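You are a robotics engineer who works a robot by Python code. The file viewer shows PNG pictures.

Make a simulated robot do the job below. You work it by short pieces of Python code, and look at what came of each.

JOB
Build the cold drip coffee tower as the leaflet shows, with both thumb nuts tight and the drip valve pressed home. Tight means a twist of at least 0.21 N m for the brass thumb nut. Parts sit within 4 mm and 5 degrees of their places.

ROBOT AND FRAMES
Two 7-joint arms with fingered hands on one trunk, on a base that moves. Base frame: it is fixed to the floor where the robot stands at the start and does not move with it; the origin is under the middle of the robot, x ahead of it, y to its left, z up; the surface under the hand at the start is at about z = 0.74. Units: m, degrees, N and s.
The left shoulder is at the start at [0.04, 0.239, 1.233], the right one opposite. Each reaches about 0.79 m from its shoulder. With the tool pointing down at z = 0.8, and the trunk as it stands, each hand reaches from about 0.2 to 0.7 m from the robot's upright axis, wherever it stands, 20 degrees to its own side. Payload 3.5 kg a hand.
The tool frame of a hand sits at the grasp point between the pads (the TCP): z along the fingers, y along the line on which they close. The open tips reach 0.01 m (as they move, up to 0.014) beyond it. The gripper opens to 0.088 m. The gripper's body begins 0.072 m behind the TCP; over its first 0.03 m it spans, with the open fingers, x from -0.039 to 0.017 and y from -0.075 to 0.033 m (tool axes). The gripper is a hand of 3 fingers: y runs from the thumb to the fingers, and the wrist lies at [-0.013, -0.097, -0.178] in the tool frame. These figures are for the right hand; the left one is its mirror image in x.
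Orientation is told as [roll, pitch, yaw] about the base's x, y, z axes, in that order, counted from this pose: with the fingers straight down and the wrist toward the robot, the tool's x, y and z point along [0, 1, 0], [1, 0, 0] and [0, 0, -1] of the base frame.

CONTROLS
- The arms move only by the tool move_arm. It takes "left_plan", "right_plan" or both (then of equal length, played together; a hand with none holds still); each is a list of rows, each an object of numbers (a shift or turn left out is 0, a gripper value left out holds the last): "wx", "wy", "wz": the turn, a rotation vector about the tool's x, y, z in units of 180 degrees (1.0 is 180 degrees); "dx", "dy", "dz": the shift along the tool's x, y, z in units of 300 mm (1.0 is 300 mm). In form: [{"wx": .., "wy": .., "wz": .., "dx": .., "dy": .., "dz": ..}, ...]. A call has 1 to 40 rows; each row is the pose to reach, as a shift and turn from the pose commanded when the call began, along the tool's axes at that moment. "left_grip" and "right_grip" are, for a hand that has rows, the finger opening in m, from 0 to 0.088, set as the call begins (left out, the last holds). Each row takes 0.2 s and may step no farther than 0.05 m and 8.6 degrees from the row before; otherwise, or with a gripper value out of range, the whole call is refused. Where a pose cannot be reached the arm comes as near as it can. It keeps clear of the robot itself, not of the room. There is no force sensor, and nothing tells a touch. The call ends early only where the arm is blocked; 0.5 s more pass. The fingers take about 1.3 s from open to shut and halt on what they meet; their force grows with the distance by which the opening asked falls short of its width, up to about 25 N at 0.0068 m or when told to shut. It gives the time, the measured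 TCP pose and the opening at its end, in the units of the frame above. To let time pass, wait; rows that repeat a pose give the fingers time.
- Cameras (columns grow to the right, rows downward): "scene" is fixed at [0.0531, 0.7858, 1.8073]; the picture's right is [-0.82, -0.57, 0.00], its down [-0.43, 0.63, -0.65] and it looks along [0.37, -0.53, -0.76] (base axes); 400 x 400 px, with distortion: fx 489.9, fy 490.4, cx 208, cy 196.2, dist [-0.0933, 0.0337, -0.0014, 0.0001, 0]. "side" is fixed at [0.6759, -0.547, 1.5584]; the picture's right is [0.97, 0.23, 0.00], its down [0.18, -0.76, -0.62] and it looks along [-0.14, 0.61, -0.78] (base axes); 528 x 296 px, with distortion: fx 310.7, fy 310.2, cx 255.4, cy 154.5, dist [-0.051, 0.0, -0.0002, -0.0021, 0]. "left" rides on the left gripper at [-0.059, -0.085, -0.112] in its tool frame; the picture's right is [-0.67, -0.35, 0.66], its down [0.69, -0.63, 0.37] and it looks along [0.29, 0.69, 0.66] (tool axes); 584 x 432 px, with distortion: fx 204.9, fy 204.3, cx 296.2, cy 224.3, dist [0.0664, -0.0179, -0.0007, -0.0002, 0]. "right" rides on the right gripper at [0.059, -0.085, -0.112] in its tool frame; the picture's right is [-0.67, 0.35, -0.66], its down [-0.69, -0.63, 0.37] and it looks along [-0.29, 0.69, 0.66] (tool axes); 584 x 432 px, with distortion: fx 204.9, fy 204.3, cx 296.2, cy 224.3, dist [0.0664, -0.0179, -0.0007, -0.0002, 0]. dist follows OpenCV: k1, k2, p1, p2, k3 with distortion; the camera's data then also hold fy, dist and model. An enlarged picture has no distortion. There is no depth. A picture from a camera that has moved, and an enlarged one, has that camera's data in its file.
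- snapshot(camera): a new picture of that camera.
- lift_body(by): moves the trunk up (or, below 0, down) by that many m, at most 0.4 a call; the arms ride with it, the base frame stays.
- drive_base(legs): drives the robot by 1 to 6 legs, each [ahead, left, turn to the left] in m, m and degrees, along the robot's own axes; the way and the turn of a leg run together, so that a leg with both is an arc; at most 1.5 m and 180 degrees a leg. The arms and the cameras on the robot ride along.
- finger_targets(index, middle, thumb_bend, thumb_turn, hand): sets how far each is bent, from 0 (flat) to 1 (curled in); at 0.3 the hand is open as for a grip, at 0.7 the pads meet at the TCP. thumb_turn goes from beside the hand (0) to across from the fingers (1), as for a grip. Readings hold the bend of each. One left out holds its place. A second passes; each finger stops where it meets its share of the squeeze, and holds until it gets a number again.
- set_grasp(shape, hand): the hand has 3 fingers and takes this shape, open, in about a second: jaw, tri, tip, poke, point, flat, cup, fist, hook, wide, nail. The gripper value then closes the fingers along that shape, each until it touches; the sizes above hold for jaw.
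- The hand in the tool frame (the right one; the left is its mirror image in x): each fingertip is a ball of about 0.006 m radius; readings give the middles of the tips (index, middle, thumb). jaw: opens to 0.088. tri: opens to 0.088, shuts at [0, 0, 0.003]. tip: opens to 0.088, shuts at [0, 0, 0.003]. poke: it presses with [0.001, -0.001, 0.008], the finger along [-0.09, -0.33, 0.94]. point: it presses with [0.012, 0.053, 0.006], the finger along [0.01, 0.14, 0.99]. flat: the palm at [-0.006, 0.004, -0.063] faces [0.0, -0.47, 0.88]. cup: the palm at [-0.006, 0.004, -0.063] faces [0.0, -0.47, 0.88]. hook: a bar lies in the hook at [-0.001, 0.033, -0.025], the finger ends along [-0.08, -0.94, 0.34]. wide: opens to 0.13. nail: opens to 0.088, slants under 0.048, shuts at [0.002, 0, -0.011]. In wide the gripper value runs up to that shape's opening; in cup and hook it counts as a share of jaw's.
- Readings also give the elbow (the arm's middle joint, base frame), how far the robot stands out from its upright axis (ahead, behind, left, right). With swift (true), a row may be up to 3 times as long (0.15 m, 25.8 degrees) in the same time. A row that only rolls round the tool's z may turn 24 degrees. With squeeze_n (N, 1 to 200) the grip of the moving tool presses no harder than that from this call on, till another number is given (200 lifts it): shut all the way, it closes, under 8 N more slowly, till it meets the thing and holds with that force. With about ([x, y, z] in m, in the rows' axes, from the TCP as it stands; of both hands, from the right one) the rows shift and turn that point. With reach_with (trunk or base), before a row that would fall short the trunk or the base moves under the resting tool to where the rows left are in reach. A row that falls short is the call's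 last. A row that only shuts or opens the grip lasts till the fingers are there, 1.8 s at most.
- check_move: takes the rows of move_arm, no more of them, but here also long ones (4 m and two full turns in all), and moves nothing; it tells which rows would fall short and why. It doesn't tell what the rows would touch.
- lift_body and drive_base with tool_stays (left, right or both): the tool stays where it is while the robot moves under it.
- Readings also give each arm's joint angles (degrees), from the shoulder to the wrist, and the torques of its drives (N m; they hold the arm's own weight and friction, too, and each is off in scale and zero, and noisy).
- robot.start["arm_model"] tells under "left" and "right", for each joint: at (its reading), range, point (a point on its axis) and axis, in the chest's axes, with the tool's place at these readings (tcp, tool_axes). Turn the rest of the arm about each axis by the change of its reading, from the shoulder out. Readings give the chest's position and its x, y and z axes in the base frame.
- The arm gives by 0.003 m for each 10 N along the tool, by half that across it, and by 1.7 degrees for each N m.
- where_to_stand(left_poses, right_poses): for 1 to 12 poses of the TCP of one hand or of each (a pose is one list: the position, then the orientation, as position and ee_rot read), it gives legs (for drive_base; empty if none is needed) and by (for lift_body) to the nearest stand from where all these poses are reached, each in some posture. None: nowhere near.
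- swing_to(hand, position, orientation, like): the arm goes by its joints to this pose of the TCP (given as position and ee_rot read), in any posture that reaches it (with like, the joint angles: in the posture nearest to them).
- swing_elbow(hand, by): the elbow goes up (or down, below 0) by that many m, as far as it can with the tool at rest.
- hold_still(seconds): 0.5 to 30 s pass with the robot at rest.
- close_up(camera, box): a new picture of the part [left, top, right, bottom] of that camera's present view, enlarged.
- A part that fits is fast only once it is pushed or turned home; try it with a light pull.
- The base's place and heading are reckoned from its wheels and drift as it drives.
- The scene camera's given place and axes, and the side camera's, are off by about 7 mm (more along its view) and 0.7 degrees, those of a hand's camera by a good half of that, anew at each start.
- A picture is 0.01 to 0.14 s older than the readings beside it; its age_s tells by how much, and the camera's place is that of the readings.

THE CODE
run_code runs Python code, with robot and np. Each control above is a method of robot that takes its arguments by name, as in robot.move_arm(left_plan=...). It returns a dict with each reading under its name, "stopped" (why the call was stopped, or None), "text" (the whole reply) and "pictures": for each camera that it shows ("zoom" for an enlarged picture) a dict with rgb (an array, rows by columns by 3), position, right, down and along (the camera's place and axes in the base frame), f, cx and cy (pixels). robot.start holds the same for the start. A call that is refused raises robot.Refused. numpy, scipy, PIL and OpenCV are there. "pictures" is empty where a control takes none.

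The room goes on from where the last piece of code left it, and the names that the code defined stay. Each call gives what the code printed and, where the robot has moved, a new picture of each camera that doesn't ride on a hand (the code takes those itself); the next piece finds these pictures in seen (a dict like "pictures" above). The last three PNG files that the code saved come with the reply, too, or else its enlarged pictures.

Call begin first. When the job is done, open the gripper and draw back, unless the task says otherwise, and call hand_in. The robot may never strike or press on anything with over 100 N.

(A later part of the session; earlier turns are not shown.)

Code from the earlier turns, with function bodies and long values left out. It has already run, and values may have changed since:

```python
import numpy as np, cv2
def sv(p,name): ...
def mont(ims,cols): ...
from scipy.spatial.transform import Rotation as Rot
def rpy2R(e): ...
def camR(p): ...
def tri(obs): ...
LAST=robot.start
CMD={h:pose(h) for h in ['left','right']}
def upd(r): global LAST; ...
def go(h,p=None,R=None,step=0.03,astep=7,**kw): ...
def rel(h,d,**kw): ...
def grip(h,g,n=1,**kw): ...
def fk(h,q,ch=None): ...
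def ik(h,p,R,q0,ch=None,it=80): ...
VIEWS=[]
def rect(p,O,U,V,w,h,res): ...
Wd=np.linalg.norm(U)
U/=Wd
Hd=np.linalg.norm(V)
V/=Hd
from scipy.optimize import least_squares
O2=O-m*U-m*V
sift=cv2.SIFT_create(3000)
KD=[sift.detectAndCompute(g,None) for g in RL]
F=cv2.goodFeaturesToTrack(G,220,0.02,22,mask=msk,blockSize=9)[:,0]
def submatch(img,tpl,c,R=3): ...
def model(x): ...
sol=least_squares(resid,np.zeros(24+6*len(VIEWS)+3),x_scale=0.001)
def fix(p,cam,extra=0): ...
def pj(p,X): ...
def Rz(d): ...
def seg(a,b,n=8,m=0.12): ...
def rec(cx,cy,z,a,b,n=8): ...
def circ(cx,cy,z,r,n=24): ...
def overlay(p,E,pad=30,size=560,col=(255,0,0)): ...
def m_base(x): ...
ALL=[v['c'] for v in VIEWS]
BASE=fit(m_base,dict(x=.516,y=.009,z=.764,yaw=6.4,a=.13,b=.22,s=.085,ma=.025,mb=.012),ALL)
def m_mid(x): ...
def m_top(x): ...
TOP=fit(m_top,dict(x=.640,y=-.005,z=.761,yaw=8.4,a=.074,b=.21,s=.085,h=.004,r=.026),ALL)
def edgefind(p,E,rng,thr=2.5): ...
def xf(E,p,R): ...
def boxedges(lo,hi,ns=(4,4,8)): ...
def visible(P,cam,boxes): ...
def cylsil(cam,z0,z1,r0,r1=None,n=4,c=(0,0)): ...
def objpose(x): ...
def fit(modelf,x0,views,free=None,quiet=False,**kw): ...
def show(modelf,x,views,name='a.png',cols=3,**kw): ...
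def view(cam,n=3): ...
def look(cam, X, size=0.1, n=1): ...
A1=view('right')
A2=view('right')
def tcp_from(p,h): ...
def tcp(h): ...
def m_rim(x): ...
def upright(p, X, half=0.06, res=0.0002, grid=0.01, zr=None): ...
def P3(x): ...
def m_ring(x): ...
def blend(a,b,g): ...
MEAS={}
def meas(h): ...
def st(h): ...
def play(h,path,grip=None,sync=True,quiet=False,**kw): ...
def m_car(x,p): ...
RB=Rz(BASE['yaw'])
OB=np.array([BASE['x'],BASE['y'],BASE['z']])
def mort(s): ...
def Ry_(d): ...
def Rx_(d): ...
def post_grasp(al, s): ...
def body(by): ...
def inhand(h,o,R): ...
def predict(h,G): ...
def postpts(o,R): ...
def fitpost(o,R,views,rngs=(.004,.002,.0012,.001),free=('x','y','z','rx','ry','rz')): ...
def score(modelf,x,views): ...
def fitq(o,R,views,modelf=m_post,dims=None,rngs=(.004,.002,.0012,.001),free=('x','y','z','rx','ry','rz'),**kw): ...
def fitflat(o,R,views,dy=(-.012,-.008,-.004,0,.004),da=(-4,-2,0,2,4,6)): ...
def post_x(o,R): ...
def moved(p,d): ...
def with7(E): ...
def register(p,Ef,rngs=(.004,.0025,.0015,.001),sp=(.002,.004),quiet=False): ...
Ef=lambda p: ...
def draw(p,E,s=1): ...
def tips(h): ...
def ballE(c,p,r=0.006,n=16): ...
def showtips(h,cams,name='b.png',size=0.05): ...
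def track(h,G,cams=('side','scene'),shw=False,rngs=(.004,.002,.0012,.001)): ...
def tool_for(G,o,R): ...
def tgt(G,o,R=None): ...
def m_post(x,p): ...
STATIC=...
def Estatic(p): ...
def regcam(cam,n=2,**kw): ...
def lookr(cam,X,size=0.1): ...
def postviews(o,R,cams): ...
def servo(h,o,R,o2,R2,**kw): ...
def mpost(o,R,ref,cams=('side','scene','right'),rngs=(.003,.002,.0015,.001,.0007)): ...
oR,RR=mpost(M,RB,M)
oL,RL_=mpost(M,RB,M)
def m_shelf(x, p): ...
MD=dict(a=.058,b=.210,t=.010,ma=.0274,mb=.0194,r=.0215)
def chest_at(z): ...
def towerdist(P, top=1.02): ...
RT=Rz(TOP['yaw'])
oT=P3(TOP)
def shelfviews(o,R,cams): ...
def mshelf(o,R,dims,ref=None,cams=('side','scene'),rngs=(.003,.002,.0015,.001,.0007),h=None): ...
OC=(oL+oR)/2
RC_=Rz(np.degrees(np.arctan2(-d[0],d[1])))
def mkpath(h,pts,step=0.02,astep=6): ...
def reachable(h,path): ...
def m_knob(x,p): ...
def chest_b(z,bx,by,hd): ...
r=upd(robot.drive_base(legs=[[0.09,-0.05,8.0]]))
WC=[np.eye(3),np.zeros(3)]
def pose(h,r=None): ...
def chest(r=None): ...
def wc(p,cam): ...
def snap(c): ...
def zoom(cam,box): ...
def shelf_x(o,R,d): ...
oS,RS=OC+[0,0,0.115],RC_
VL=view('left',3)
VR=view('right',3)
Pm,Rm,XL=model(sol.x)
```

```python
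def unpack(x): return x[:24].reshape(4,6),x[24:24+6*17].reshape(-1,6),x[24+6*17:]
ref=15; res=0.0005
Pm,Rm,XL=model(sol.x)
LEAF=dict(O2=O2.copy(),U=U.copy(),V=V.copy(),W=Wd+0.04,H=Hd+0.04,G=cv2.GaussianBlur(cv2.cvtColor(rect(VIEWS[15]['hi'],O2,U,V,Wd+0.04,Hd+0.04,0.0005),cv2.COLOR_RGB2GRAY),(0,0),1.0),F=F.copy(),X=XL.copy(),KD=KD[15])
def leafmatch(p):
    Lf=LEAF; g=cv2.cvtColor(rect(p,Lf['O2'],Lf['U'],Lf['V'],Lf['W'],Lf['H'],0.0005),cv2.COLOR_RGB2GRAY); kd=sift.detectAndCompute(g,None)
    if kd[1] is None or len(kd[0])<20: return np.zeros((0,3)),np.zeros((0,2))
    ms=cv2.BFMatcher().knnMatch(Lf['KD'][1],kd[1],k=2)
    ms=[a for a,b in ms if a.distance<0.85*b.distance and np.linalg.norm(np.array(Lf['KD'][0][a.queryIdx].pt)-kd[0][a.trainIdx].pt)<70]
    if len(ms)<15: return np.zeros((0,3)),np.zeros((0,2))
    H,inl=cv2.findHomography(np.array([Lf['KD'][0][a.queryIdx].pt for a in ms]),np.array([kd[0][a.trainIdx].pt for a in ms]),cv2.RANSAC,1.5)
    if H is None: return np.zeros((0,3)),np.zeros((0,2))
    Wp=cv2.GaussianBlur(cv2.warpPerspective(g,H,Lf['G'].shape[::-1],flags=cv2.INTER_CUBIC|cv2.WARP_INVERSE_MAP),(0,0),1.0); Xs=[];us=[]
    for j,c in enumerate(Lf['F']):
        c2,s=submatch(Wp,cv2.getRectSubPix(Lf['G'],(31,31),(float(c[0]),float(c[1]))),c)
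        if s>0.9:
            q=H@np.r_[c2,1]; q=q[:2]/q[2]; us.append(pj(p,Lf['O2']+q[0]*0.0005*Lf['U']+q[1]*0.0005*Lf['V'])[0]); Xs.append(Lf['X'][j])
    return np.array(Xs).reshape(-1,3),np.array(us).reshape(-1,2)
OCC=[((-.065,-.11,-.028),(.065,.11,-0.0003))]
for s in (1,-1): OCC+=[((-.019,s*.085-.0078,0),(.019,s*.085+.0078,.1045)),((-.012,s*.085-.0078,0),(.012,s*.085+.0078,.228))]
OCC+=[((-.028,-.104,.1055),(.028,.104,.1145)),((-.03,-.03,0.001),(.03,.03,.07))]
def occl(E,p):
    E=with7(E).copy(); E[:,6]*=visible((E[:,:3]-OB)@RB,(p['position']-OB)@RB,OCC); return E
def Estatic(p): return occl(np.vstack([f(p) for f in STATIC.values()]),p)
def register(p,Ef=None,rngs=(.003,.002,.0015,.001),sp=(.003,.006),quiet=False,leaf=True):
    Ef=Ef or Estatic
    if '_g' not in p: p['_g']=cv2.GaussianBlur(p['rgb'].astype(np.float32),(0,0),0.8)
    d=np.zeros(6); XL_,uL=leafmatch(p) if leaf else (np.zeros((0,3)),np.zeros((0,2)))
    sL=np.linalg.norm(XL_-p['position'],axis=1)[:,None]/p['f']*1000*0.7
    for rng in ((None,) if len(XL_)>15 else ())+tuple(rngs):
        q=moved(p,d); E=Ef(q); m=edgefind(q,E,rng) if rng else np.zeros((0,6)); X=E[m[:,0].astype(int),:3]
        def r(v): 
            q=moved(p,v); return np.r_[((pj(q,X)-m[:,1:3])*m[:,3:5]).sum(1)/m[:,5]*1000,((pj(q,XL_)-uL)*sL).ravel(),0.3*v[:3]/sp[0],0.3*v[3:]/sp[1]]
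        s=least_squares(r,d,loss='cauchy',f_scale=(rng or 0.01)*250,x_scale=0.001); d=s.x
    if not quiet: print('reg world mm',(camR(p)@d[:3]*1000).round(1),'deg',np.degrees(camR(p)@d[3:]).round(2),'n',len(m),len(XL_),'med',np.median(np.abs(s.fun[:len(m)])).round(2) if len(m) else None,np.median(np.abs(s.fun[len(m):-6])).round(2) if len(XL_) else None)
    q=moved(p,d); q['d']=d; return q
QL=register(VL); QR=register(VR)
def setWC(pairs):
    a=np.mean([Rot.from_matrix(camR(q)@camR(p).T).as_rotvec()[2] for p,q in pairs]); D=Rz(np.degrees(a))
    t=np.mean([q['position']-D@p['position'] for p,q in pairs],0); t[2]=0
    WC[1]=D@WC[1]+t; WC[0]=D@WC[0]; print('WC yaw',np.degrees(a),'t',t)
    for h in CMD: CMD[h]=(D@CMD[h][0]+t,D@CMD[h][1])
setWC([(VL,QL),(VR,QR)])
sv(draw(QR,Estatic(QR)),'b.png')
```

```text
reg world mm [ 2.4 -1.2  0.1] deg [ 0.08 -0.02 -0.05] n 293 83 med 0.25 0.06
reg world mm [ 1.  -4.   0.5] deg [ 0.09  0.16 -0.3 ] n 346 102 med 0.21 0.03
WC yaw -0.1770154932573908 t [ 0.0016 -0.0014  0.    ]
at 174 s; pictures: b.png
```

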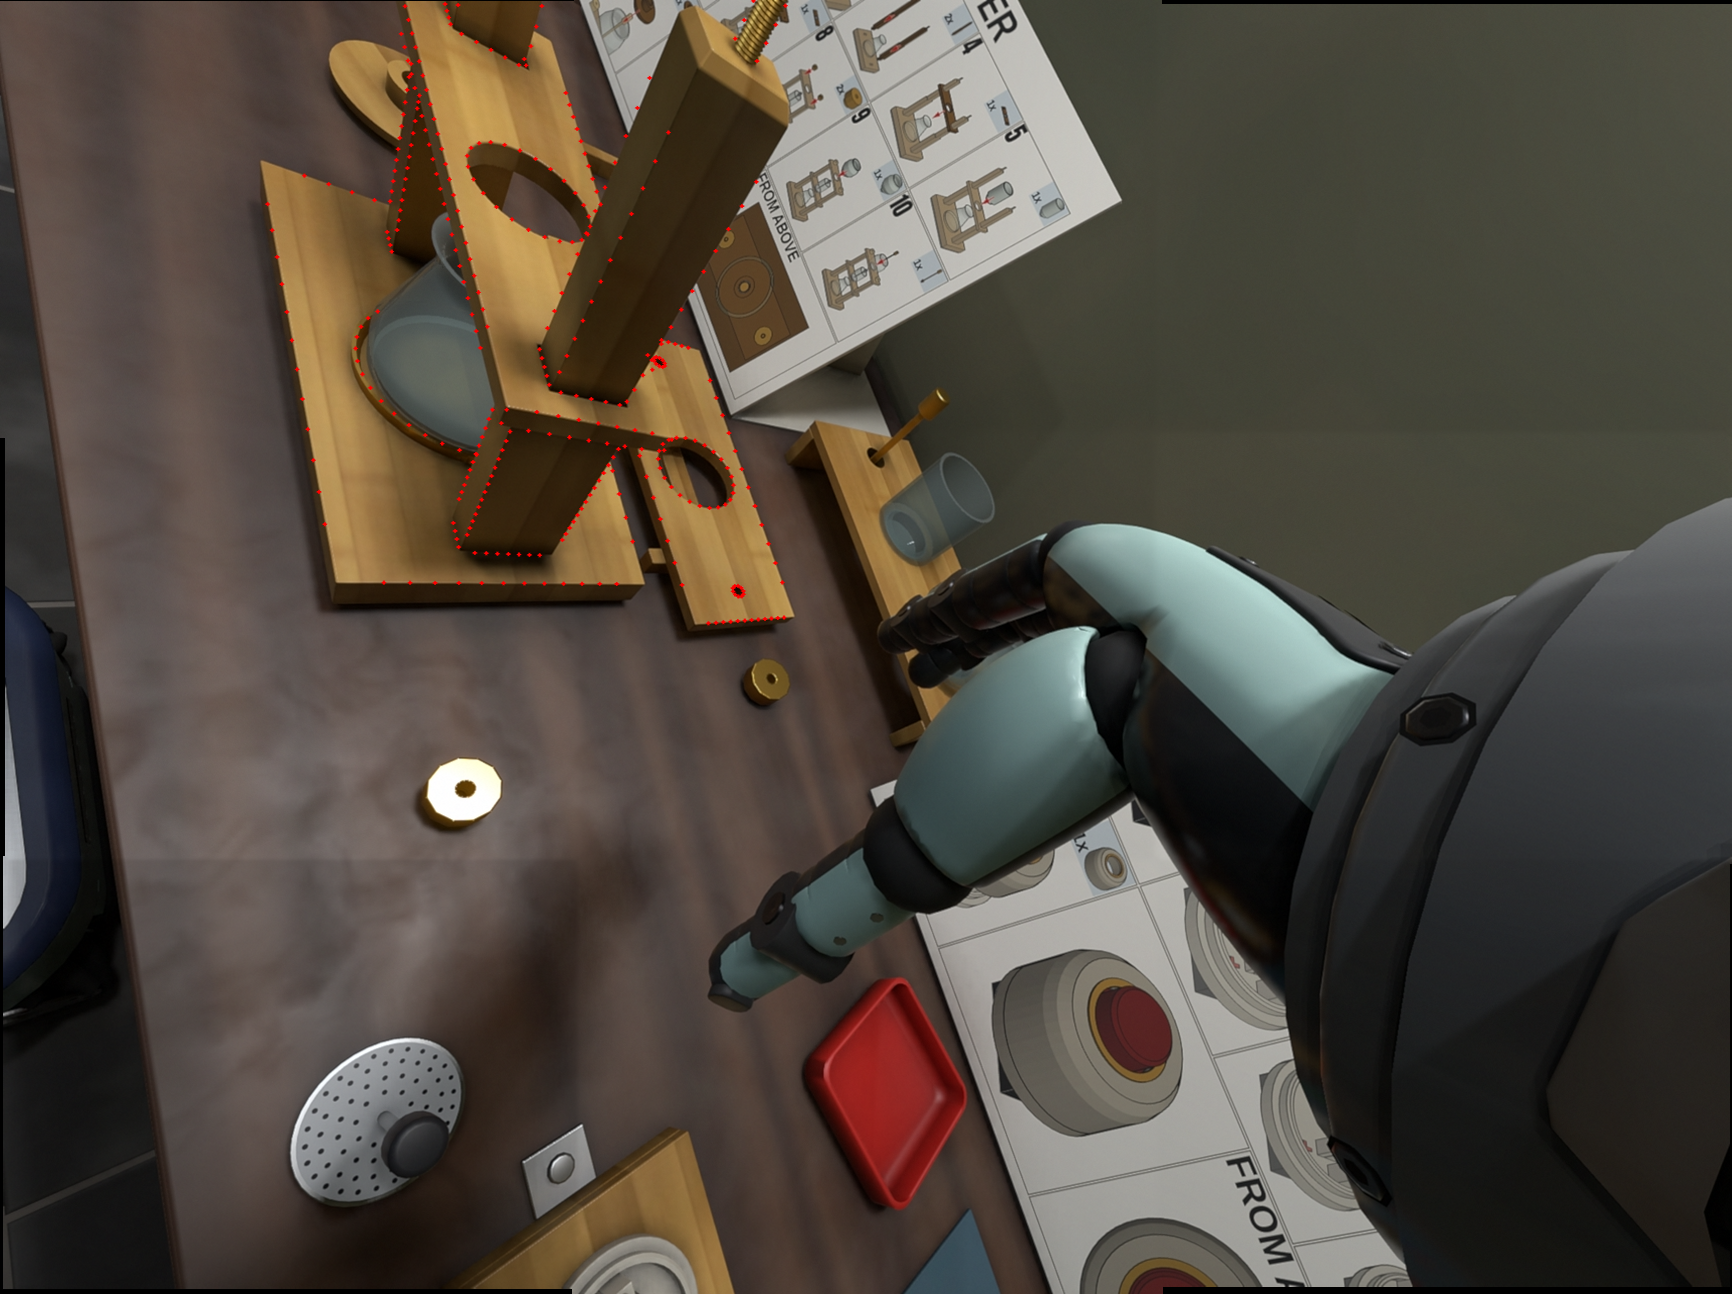

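```python
E0=lambda p:np.vstack([with7(m_base(BASE)),with7(m_top(TOP))])
A1r=register(A1,E0,leaf=False); A2r=register(A2,E0,leaf=False)
def m_cyl(x,p):
    o,R=objpose(x); cam=R.T@(p['position']-o)   # origin: middle of the rim
    return xf(np.vstack([circ(0,0,0,x['r'],32),circ(0,0,0,x['ri'],32),cylsil(cam,-x['h'],0,x['r'],n=14)]),o,R)
def m_bowl(x,p):
    o,R=objpose(x); cam=R.T@(p['position']-o)
    return xf(np.vstack([circ(0,0,0,x['r'],36),circ(0,0,0,x['ri'],36),cylsil(cam,-0.050,-0.028,x['rb'],n=6)]),o,R)
GV=[ALL[i] for i in (0,2,8,12,13,15,16)]+[A1r,A2r,QR,QL]
rg=(.0012,.001,.0007)
CYL=fit(m_cyl,dict(x=.810,y=-.0325,z=.848,R0=np.eye(3),r=.029,ri=.0262,h=.066),GV,free=['x','y','z','r','ri'],rngs=rg,thr=1.5)
BOWL=fit(m_bowl,dict(x=.8225,y=-.1291,z=.848,R0=np.eye(3),r=.038,ri=.035,rb=.046),GV,free=['x','y','z','r','ri','rb'],rngs=rg,thr=1.5)
VAL=fit(m_knob,dict(x=.7978,y=.0365,z=.860,R0=np.eye(3),rx=0,ry=0,rk=.008,hk=.02,rr=.003,Lr=.075),GV,free=['x','y','z','rx','ry','rk','hk','rr'],rngs=(.002,.001,.0007))
FIL=fit(m_knob,dict(x=.4757,y=-.309,z=.8185,R0=np.eye(3),rk=.007,hk=.018,rr=.002,Lr=.07,rd=.025,H=.077),[A1r,QR]+[ALL[i] for i in (2,4,15,16)],free=['x','y','z','rk','hk','rr','rd','H'],rngs=(.002,.001,.0007))
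def ov(mf,x,ps,size=400): 
    out=[]
    for p in ps:
        E=with7(mf(x,p)); out.append(overlay(p,E[E[:,6]>.5],size=size))
    return out
sv(mont(ov(m_cyl,CYL,[A2r,QR,ALL[15],ALL[16]])+ov(m_bowl,BOWL,[A2r,A1r,ALL[15],ALL[16]])+ov(m_knob,VAL,[A2r,QR,ALL[15],ALL[16]])+ov(m_knob,FIL,[A1r,QR,ALL[15],ALL[16]]),4),'a.png')
```

```text
reg world mm [ 0.  -0.1  1. ] deg [ 0.11  0.1  -0.06] n 51 0 med 0.04 None
reg world mm [-0.6  1.2  0. ] deg [0.07 0.04 0.05] n 53 0 med 0.14 None
{'x': 0.8084, 'y': -0.0318, 'z': 0.8484, 'r': 0.029, 'ri': 0.0264}
  n,res [(82, 0.09), (82, 0.28), (75, 0.1), (71, 0.11), (54, 0.31), (62, 0.09), (75, 0.18), (45, 0.11), (92, 0.22), (83, 0.24), (62, 0.46)]
{'x': 0.8225, 'y': -0.1291, 'z': 0.8483, 'r': 0.038, 'ri': 0.0349, 'rb': 0.0461}
  n,res [(74, 0.14), (21, 0.32), (64, 0.31), (67, 0.14), (55, 0.4), (59, 0.07), (81, 0.17), (66, 0.08), (79, 0.25), (15, 0.59), (71, 0.53)]
{'x': 0.7984, 'y': 0.0376, 'z': 0.8598, 'rx': -0.0259, 'ry': 0.2129, 'rk': 0.0071, 'hk': 0.0201, 'rr': 0.0026}
  n,res [(51, 0.09), (50, 0.16), (46, 0.1), (49, 0.11), (47, 0.22), (45, 0.08), (47, 0.22), (50, 0.38), (48, 0.17), (38, 0.16)]
{'x': 0.4758, 'y': -0.3076, 'z': 0.8201, 'rk': 0.0067, 'hk': 0.0158, 'rr': 0.0019, 'rd': 0.0241, 'H': 0.0786}
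  n,res [(76, 0.34), (70, 0.44), (46, 0.56), (12, 0.4), (88, 0.11), (79, 0.11)]
at 174 s; pictures: a.png
```

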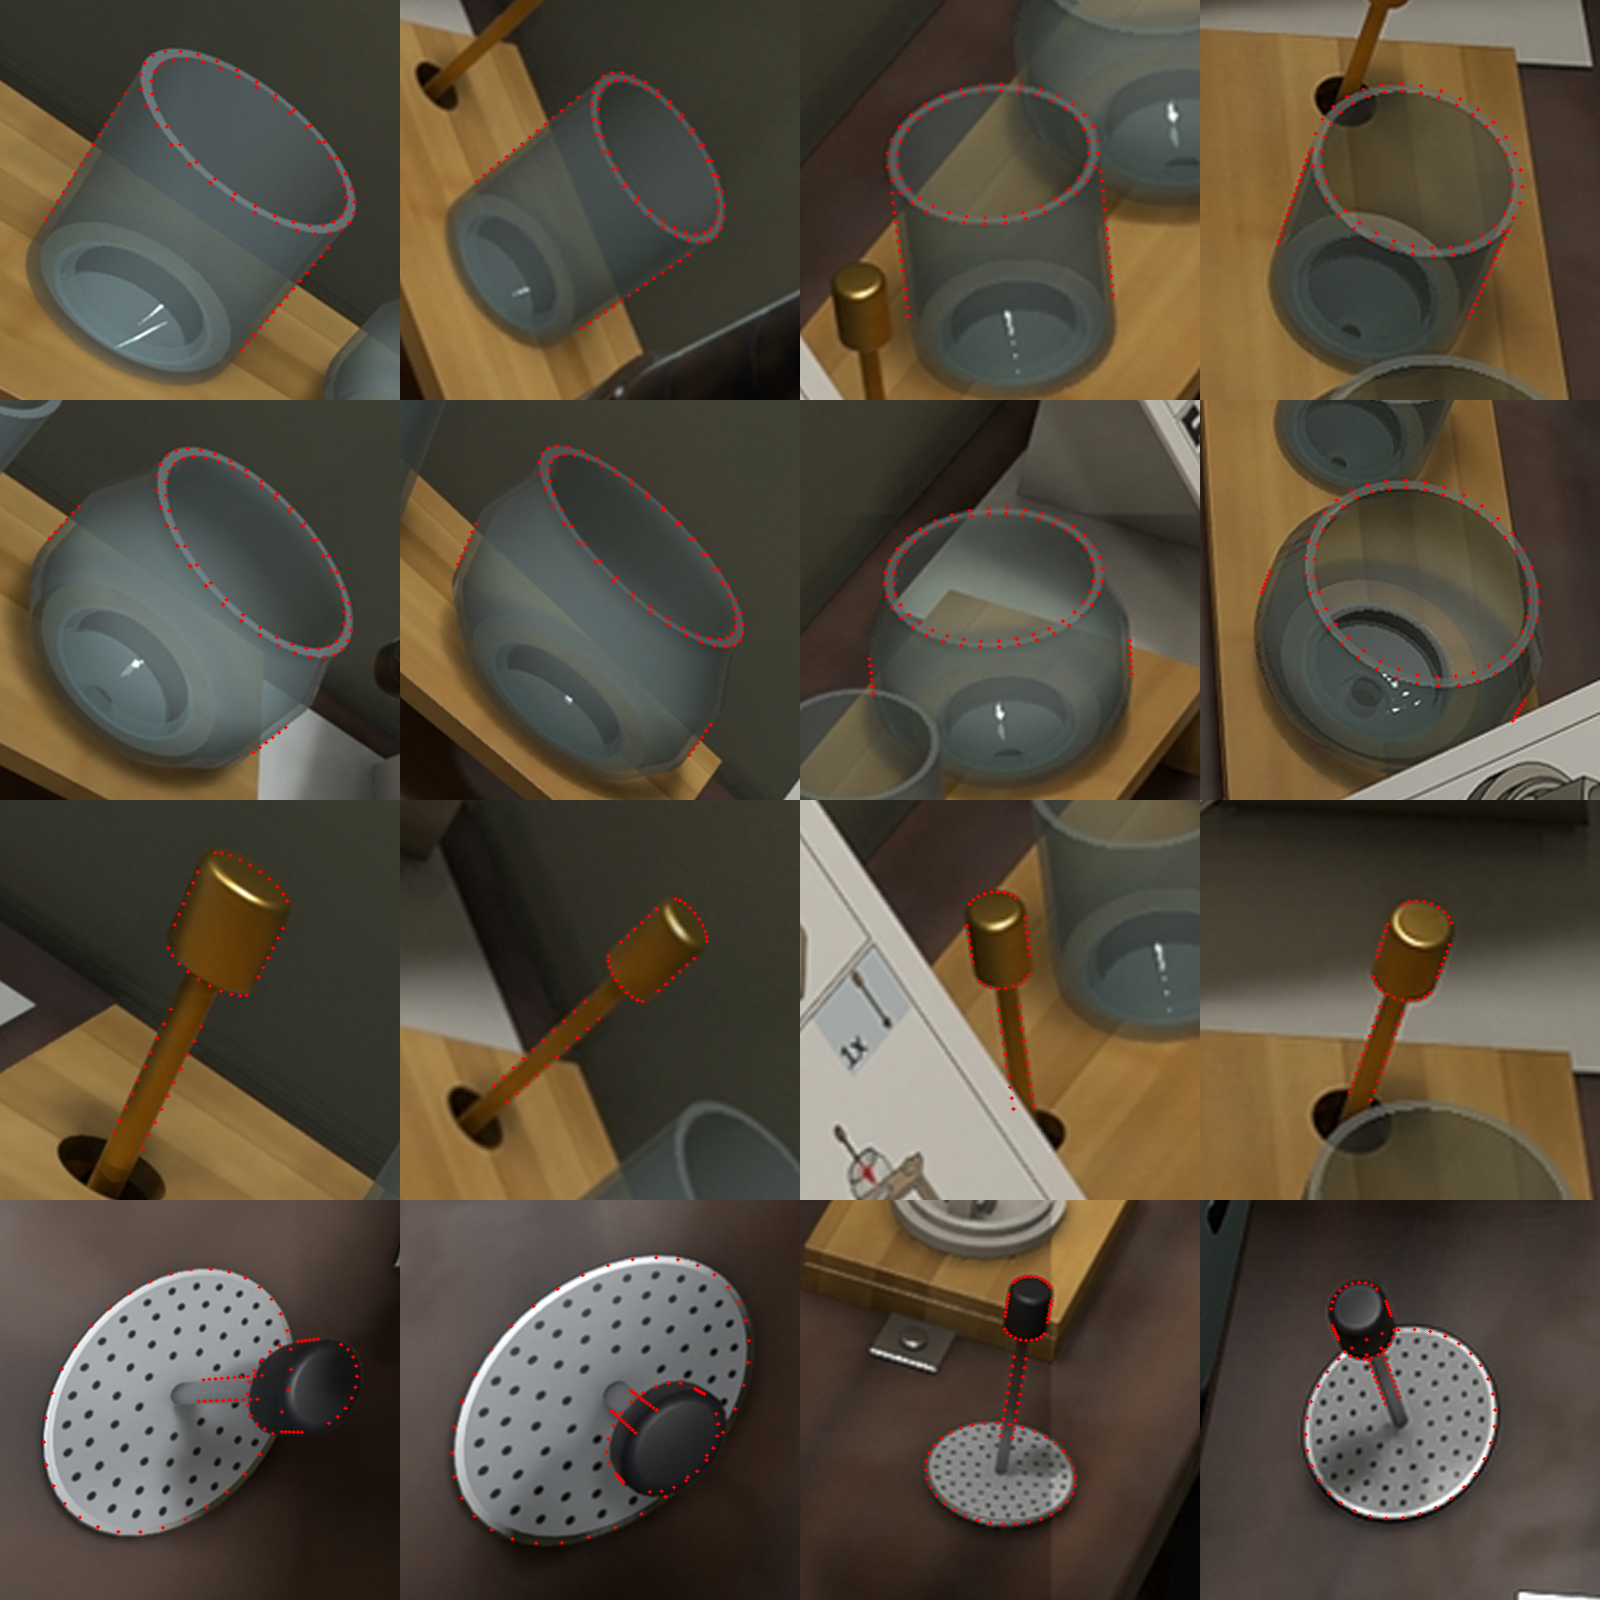

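```python
go('right',[0.62,-0.24,0.96],[0,0,30])
body(-0.07)
pC=P3(CYL); Yc=25; RpC=rpy2R([0,0,Yc]); gC=pC+[0,0,-0.016]+0.001*RpC[:,0]
def armclear(h,path,top=1.02):
    q=np.array(LAST[h+'_joint angles']); out=[]
    for p,R in path:
        q,e,P=ik(h,p,R,q); out.append((towerdist(P,top),e,P[3][1]))
    out=np.array(out); print('model: least arm-axis distance to tower %.3f, worst ik %.4f, elbow y %.2f..%.2f'%(out[:,0].min(),out[:,1].max(),out[:,2].min(),out[:,2].max()),q.round())
path=mkpath('right',[([0.72,-0.12,0.95],RpC),(gC+[0,0,0.06],RpC)])
armclear('right',path+[(gC,RpC)])
if reachable('right',path+[(gC,RpC)]):
    play('right',path,grip=0.08)
    print(LAST['right_elbow'],towerdist(fk('right',LAST['right_joint angles'])[2]))
    Q=regcam('right',3)
    L=[lookr(c,pC,0.14) for c in ('right','side','scene')]
    x=fit(m_cyl,CYL,L,free=['x','y','z'],rngs=(.002,.001,.0007),thr=1.5); show(m_cyl,x,L,pad=80)
```

```text
right t 175.2 pos [ 0.6197 -0.2408  0.9579] rot [ 0.1 -0.  29.9] gap 0.0831 err [-0.3 -0.8 -2.1] [ 0.12  0.02 -0.08] q [ 31  57 -16 115  82 -90  45] T [9.26, 6.85, 5.4, 2.56, -0.14, 0.27, 0.09]
None [0.12, -0.0371, 1.1163] [0.9731, 0.1418, -0.1816] [-0.191, 0.263] [0.0918, -0.0418, 8.5]
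left t 177.0 pos [0.421  0.3435 0.9006] rot [  0.    0.  -41.7] gap 0.0834 err [-0.7  0.6  0.6] [ 0.05 -0.06  0.06] q [   5   55   22  127  116 -106   10] T [4.8, 7.55, 5.26, 1.39, 0.08, 0.44, -0.04]
right t 177.0 pos [ 0.618  -0.2413  0.9594] rot [ 0.  -0.2 29.9] gap 0.0831 err [-1.8 -0.7  1.1] [-0.   -0.14 -0.05] q [ 39  67 -11 122  96 -97  54] T [9.12, 7.46, 5.18, 0.99, -0.19, 0.23, 0.09]
model: least arm-axis distance to tower 0.086, worst ik 0.0001, elbow y -0.49..-0.25 [ 72.  21. -38.  51.  60. -70.  36.]
right t 180.5 pos [ 0.8091 -0.0292  0.8903] rot [-0.1  0.2 25.3] gap 0.0776 err [ 1.2  1.7 -2. ] [-0.12  0.11  0.26] q [ 77  24 -36  57  65 -80  41] T [16.58, 4.55, 3.9, 3.6, -0.19, 0.31, 0.12]
[0.5033, -0.2572, 1.0206] 0.09581887242952401
reg world mm [ 0.8  0.6 -0.1] deg [ 0.07 -0.02 -0.05] n 5 18 med 0.14 0.04
{'x': 0.8083, 'y': -0.0321, 'z': 0.848}
  n,res [(76, 0.37), (88, 0.05), (84, 0.06)]
at 181 s; pictures: scene, side, a.png
```

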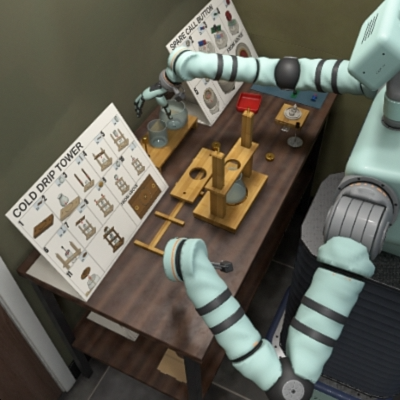

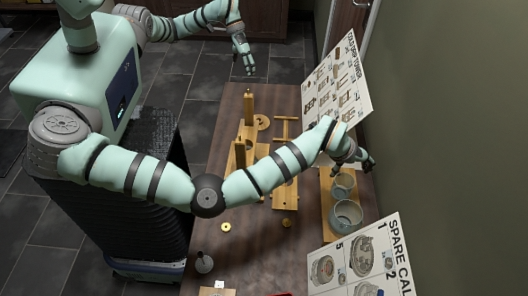

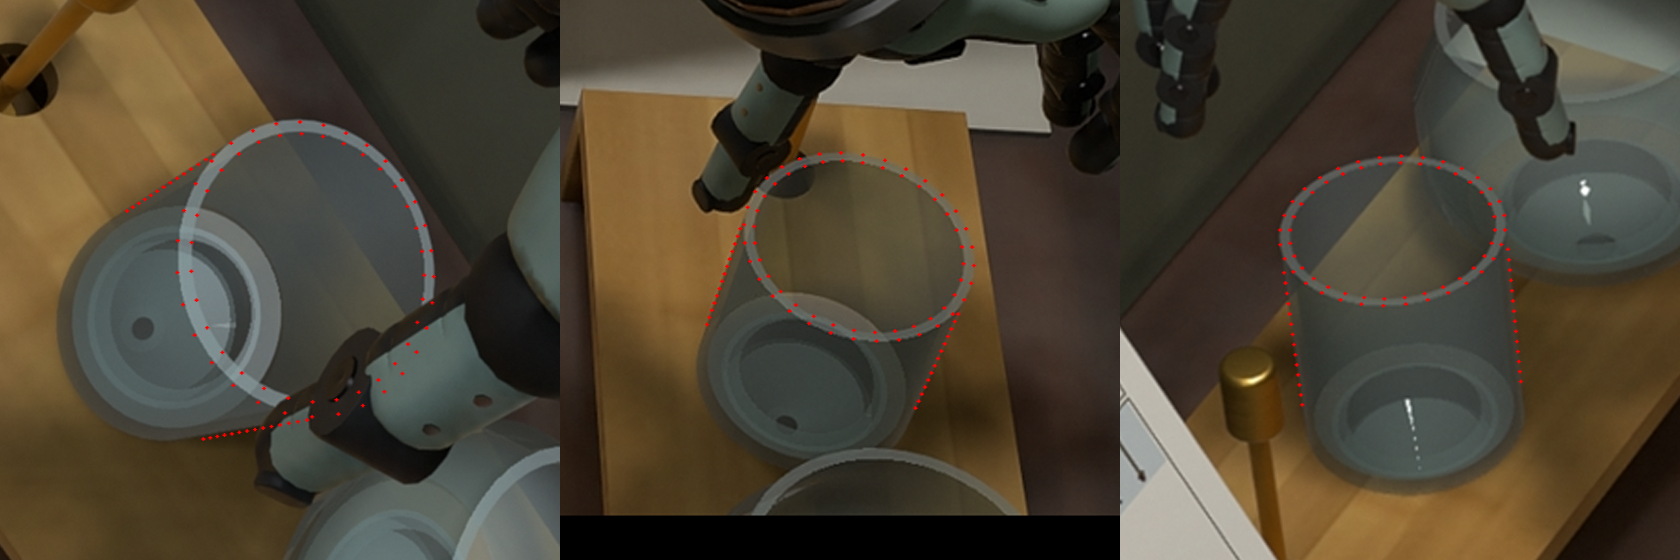

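```python
go('right',gC+[0,0,0.03],RpC,step=0.012)
go('right',gC,RpC,step=0.008)
print(((tips('right')-pC)@RpC*1000).round(1))
grip('right',0.0,squeeze_n=10)
print(((tips('right')-pC)@RpC*1000).round(1))
GC=inhand('right',pC,np.eye(3))
rel('right',[0,0,0.01],step=0.003)
rel('right',[0,0,0.045],step=0.006)
CD=dict(r=.029,ri=.0264,h=.066)
def mround(mf,dims,o,R,ref,cams,size=0.13,rngs=(.003,.002,.0012,.0007),c=-0.035,h=None,free=('x','y','z','rx','ry'),pad=70,thr=1.5,extra=()):
    L=[lookr(k,o+R@[0,0,c],size) for k in cams]+list(extra); x=fitq(o,R,L,modelf=mf,dims=dims,free=free,rngs=rngs,thr=thr); o,R=objpose(x)
    print('off mm',((o-ref)*1000).round(1),'axis',R[:,2].round(3),'tilt',np.degrees(np.arccos(R[2,2])).round(2),'score',round(score(mf,x,L),2))
    if h: print('  tips',((tips(h)-o)@MEAS[h][1]*1000).round(1).tolist())
    show(mf,x,L,pad=pad); return o,R
o,R=mround(m_cyl,CD,*predict('right',GC),pC,('side','scene'),h='right')
sv(mont([upright(look('scene',o+[0,0,-0.06],0.1),o,zr=(o[2]-0.11,o[2]+0.01)),upright(look('left',o+[0,0,-0.06],0.1),o,zr=(o[2]-0.11,o[2]+0.01))],2),'b.png'); print(o)
```

```text
right t 181.5 pos [ 0.8097 -0.0303  0.8616] rot [-0.1  0.1 25.2] gap 0.0776 err [ 1.7  0.6 -0.8] [-0.16  0.05  0.16] q [ 74  24 -37  56  63 -76  40] T [16.9, 3.66, 3.94, 3.08, -0.11, 0.28, 0.09]
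right t 183.3 pos [ 0.8089 -0.0314  0.8338] rot [-0.1  0.1 24.6] gap 0.0776 err [ 1.  -0.5  1.4] [-0.15  0.09 -0.37] q [ 73  22 -38  53  60 -72  38] T [16.71, 4.32, 4.03, 3.63, -0.05, 0.24, 0.08]
[[  5.5  45.8  17.9]
 [ -9.7  47.1  17.8]
 [  0.1 -45.1  16.1]]
right t 184.9 pos [ 0.8081 -0.0315  0.8332] rot [-0.1  0.1 24.6] gap 0.0512 err [-0.6 -0.2 -0.3] [-0.05 -0.05 -0.1 ] q [ 72  22 -38  53  60 -72  39] T [16.4, 3.11, 3.58, 3.11, -0.04, 0.27, 0.04]
[[  5.1  31.8  19.3]
 [ -8.7  31.4  17.2]
 [  0.4 -32.7  17.8]]
right t 186.2 pos [ 0.8086 -0.0321  0.8427] rot [-0.1  0.2 24.6] gap 0.0512 err [-0.2 -0.8 -0.8] [-0.08  0.05 -0.08] q [ 73  23 -37  55  61 -74  40] T [17.68, 3.67, 4.12, 3.31, -0.1, 0.33, 0.11]
right t 188.1 pos [ 0.8068 -0.0319  0.8887] rot [-0.2  0.1 24.7] gap 0.0512 err [-1.8  0.1  0.9] [ 0.01 -0.11  0.01] q [ 76  25 -35  58  64 -81  42] T [17.94, 3.96, 4.16, 3.24, -0.12, 0.33, 0.11]
off mm [-0.2 -0.5 54.4] axis [-0.006  0.027  1.   ] tilt 1.59 score 0.68
  tips [[5.9, 30.8, 18.2], [-7.9, 30.5, 16.1], [0.8, -33.7, 16.8]]
[ 0.8082 -0.0323  0.9028]
at 188 s; pictures: scene, side, a.png, b.png
```

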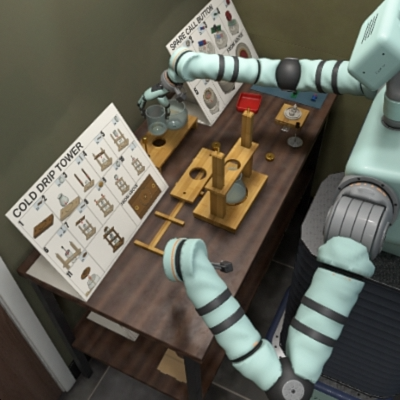

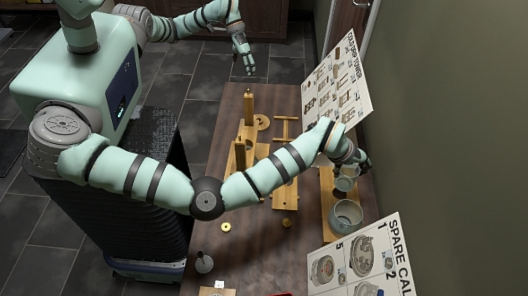

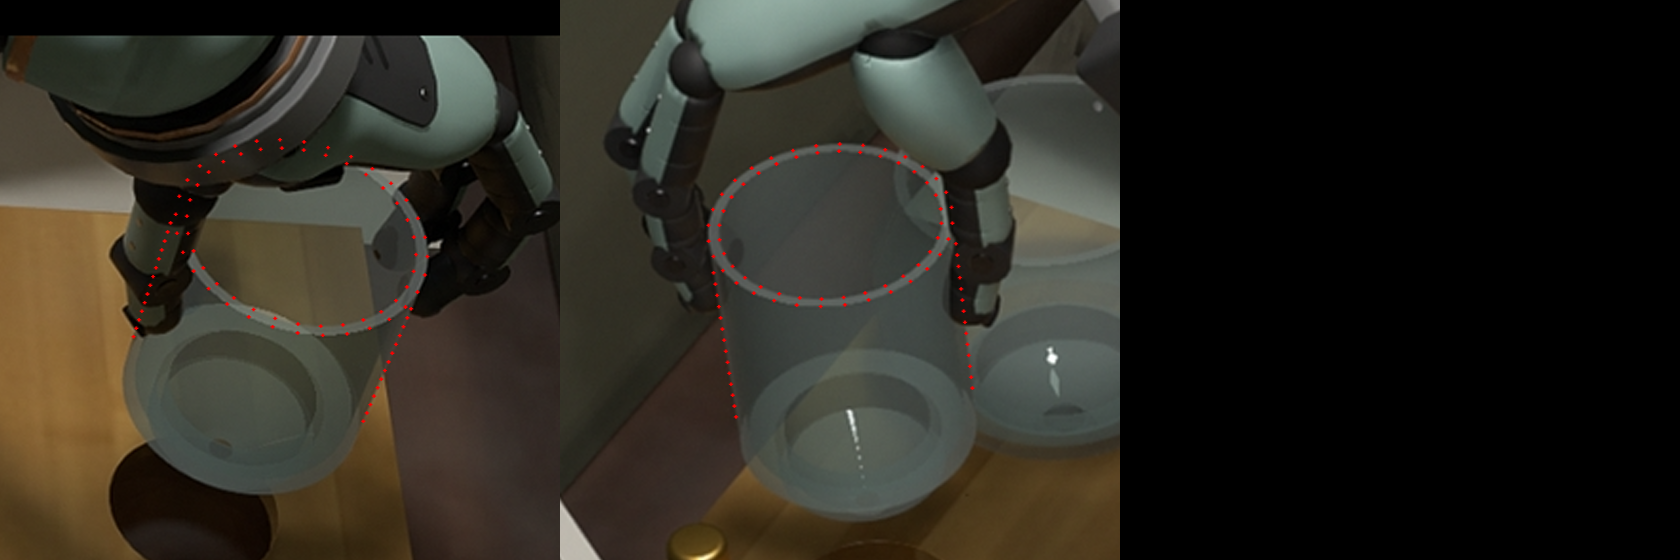

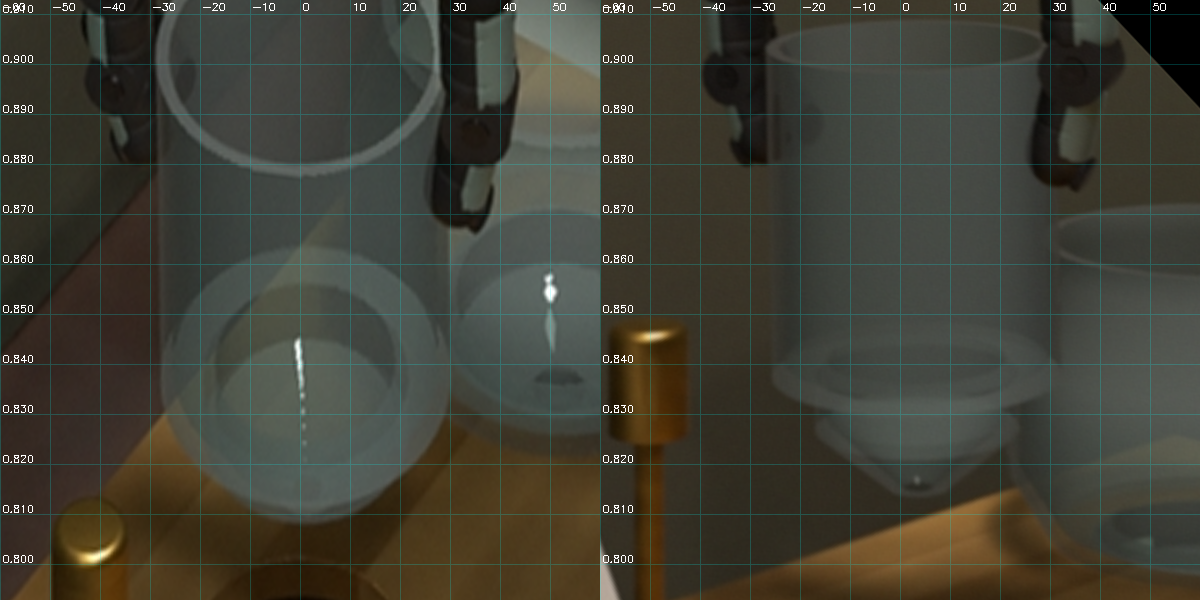

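```python
GC=inhand('right',o,R)
pS=oS.copy()
path=mkpath('right',[([0.78,-0.04,1.0],None),([0.68,-0.02,1.08],None),([pS[0]+0.02,pS[1],1.08],None),([pS[0],pS[1],1.04],None)])
armclear('right',path+mkpath('right',[(path[-1][0],None)])[-1:]+[([pS[0],pS[1],z],CMD['right'][1]) for z in (1.0,0.97,0.93)])
if reachable('right',path+[([pS[0],pS[1],z],CMD['right'][1]) for z in (1.0,0.97,0.93)]):
    play('right',path)
    print(LAST['right_elbow'],towerdist(fk('right',LAST['right_joint angles'])[2]))
    QL=regcam('left',3)
    o,R=mround(m_cyl,CD,*predict('right',GC),pS,('side','scene'),h='right',rngs=(.005,.003,.002,.0012,.0007))
```

```text
model: least arm-axis distance to tower 0.048, worst ik 0.0000, elbow y -0.31..-0.26 [  74.   35.  -55.  128.   88. -128.  120.]
right t 193.3 pos [0.5148 0.006  1.0397] rot [ 0.2 -0.1 24.6] gap 0.0499 err [-1.4 -1.4 -0.3] [ 0.36 -0.02 -0.05] q [  93   41  -51  126  110 -128  125] T [12.46, 3.56, 5.68, -1.01, -0.36, -0.16, 0.05]
[0.5148, -0.3076, 1.1315] 0.15671316254979012
reg world mm [-0.7  2.  -1. ] deg [-0.   -0.02  0.11] n 298 84 med 0.24 0.06
off mm [ -1.   -0.1 173.8] axis [-0.005  0.005  1.   ] tilt 0.39 score 0.86
  tips [[4.4, 31.2, 17.9], [-10.8, 30.4, 18.5], [-1.2, -33.5, 17.6]]
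at 193 s; pictures: scene, side, a.png
```

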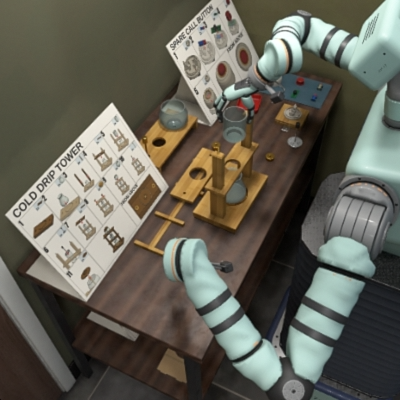

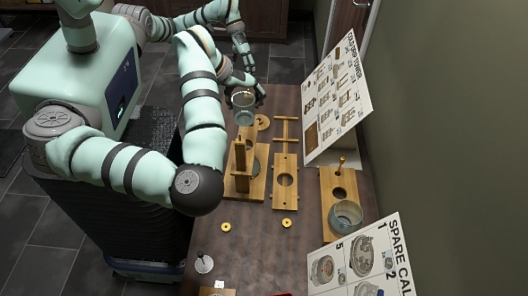

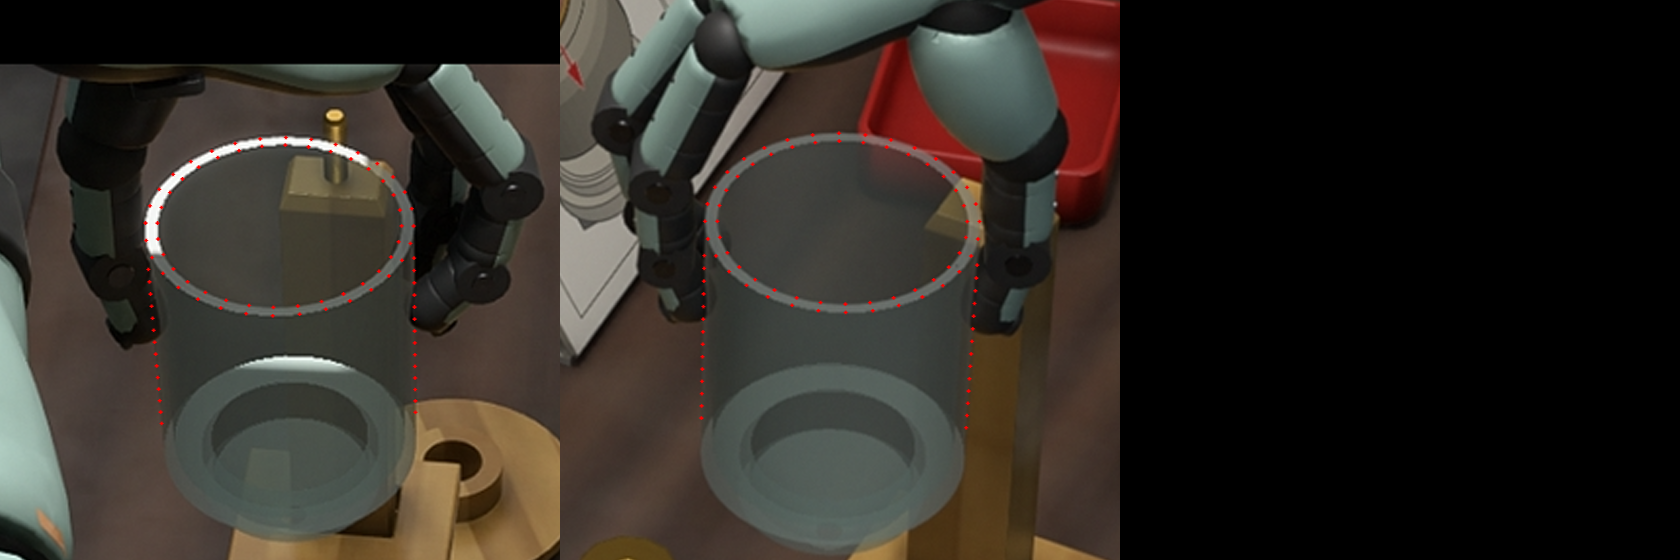

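```python
def postdist(h):
    P=fk(h,LAST[h+'_joint angles'])[2]; S=np.vstack([np.linspace(P[3],P[5],25),P[6:7]]); out=[]
    for o_ in (oL,oR):
        d=S-o_; d[:,2]=np.maximum(d[:,2]-0.25,0); out.append(np.linalg.norm(d,axis=1).min().round(3))
    return out
def upR(R):
    # least turn that sets the axis upright
    a=np.cross(R[:,2],[0,0,1.]); return Rot.from_rotvec(a).as_matrix()@R
servo('right',o,R,pS+[0,0,0.115],upR(R),step=0.01); print(postdist('right'))
o,R=mround(m_cyl,CD,pS+[0,0,0.115],upR(R),pS,('side','scene'),h='right')
servo('right',o,R,pS+[0,0,0.081],upR(R),step=0.006); print(postdist('right'))
o,R=mround(m_cyl,CD,pS+[0,0,0.081],upR(R),pS,('side','scene','left'),h='right')
```

```text
right t 194.9 pos [0.5183 0.0049 0.9805] rot [ 0.2  0.1 24.7] gap 0.051 err [ 2.3 -1.6 -0.5] [-0.25 -0.08  0.1 ] q [  83   38  -54  128   98 -127  123] T [12.27, 2.67, 5.6, 0.46, -0.46, -0.18, 0.11]
[np.float64(0.166), np.float64(0.126)]
off mm [  2.9  -0.4 114.1] axis [0.002 0.008 1.   ] tilt 0.48 score 0.89
  tips [[3.3, 30.5, 18.9], [-11.2, 30.9, 18.0], [-2.2, -32.1, 17.1]]
right t 196.5 pos [0.5156 0.006  0.9477] rot [ 0.7 -0.1 24.7] gap 0.051 err [ 2.4 -1.  -0.2] [-0.15  0.01  0.06] q [  77   37  -55  129   91 -126  122] T [12.08, 2.92, 5.14, 1.28, -0.49, -0.15, 0.17]
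[np.float64(0.15), np.float64(0.103)]
off mm [ 0.2  0.1 81.4] axis [0.001 0.    1.   ] tilt 0.08 score 0.58
  tips [[3.8, 30.7, 19.0], [-10.7, 31.1, 18.1], [-1.7, -31.9, 17.2]]
at 196 s; pictures: scene, side, a.png
```

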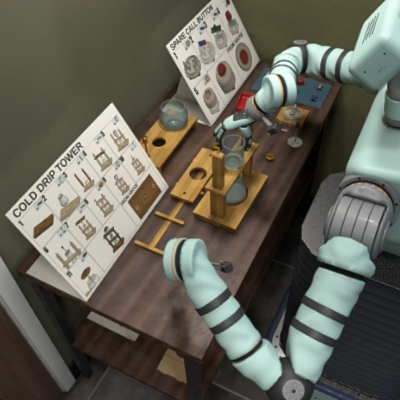

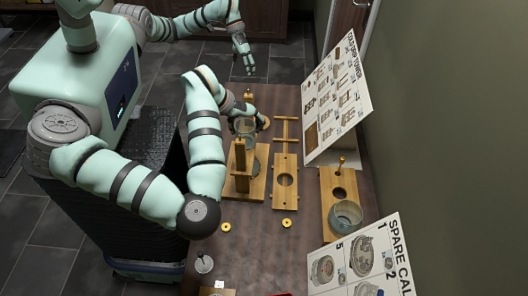

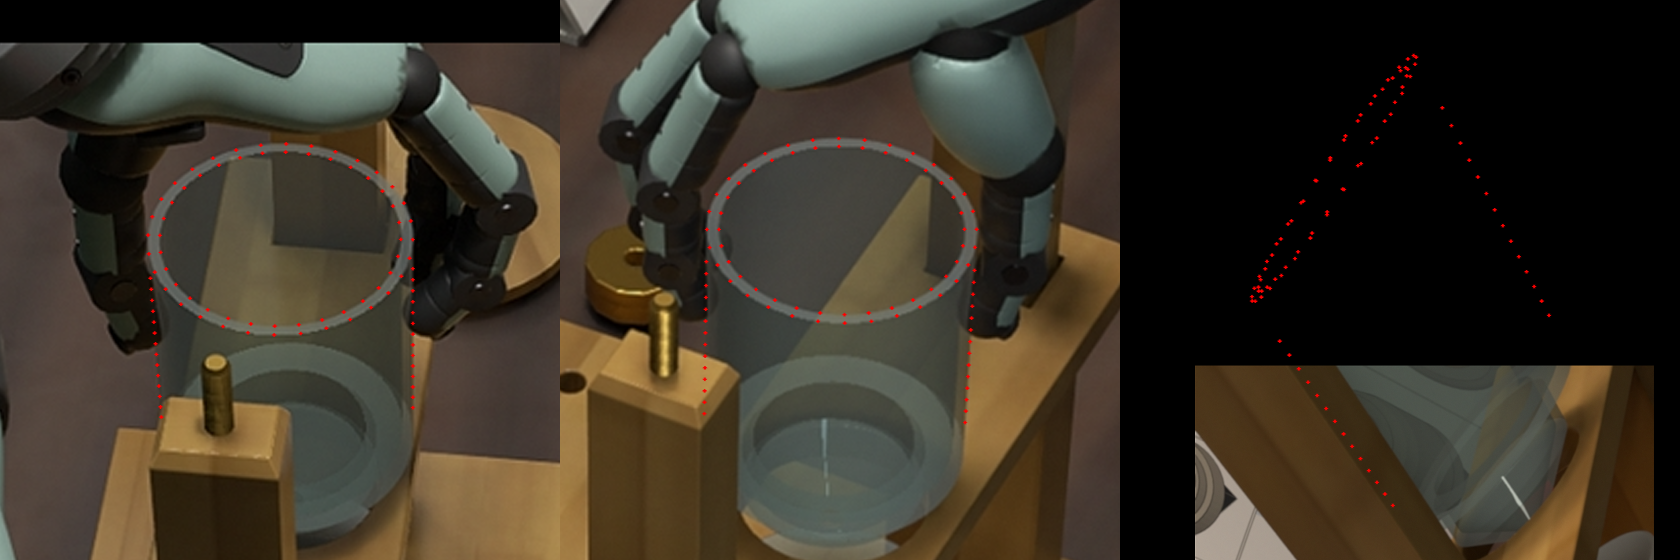

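```python
rel('right',[0,0,-0.016],step=0.002,sync=False)
o,R=mround(m_cyl,CD,pS+[0,0,0.066],upR(R),pS,('side','scene'),h='right')
if o[2]-pS[2]<0.0675:
    grip('right',0.075)
    CMD['right']=blend(CMD['right'],MEAS['right'],0.8)
    rel('right',[0,0,0.04],step=0.008)
    rel('right',[0,0,0.08],step=0.02)
    oCy,RCy=mround(m_cyl,CD,pS+[0,0,0.066],np.eye(3),pS,('side','scene'))
```

```text
right t 198.3 pos [0.5127 0.0062 0.9332] rot [ 0.8 -0.3 24.6] gap 0.0498 err [-0.5 -0.8  1.3] [-0.02 -0.11 -0.01] q [  75   36  -56  129   87 -125  121] T [11.37, 2.36, 4.36, 1.25, 0.06, 0.07, 0.18]
off mm [-2.1 -0.3 66.5] axis [0.001 0.002 1.   ] tilt 0.13 score 0.83
  tips [[4.3, 28.7, 16.6], [-8.7, 29.9, 17.5], [-2.1, -33.6, 15.3]]
right t 199.6 pos [0.5141 0.0072 0.9314] rot [ 0.7 -0.2 24.6] gap 0.0744 err [ 0.9  0.2 -0.4] [-0.09 -0.1  -0.01] q [  75   36  -56  129   87 -125  121] T [11.96, 3.01, 5.28, 1.02, -0.35, -0.13, 0.08]
right t 201.0 pos [0.5129 0.0063 0.9703] rot [ 0.7 -0.2 24.6] gap 0.0746 err [-1.  -0.8 -1.1] [-0.1   0.03 -0.01] q [  81   38  -54  129   96 -128  124] T [12.47, 2.8, 5.2, 0.36, -0.35, -0.05, 0.09]
right t 202.3 pos [0.5132 0.0076 1.0505] rot [ 0.7 -0.2 24.6] gap 0.0746 err [ 0.1  1.1 -0.1] [ 0.03 -0.03 -0.02] q [  94   41  -50  125  112 -129  126] T [12.07, 2.81, 5.25, -0.47, -0.36, -0.14, 0.09]
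off mm [-1.9 -0.3 66.5] axis [0.001 0.002 1.   ] tilt 0.13 score 0.9
at 202 s; pictures: scene, side, a.png
```

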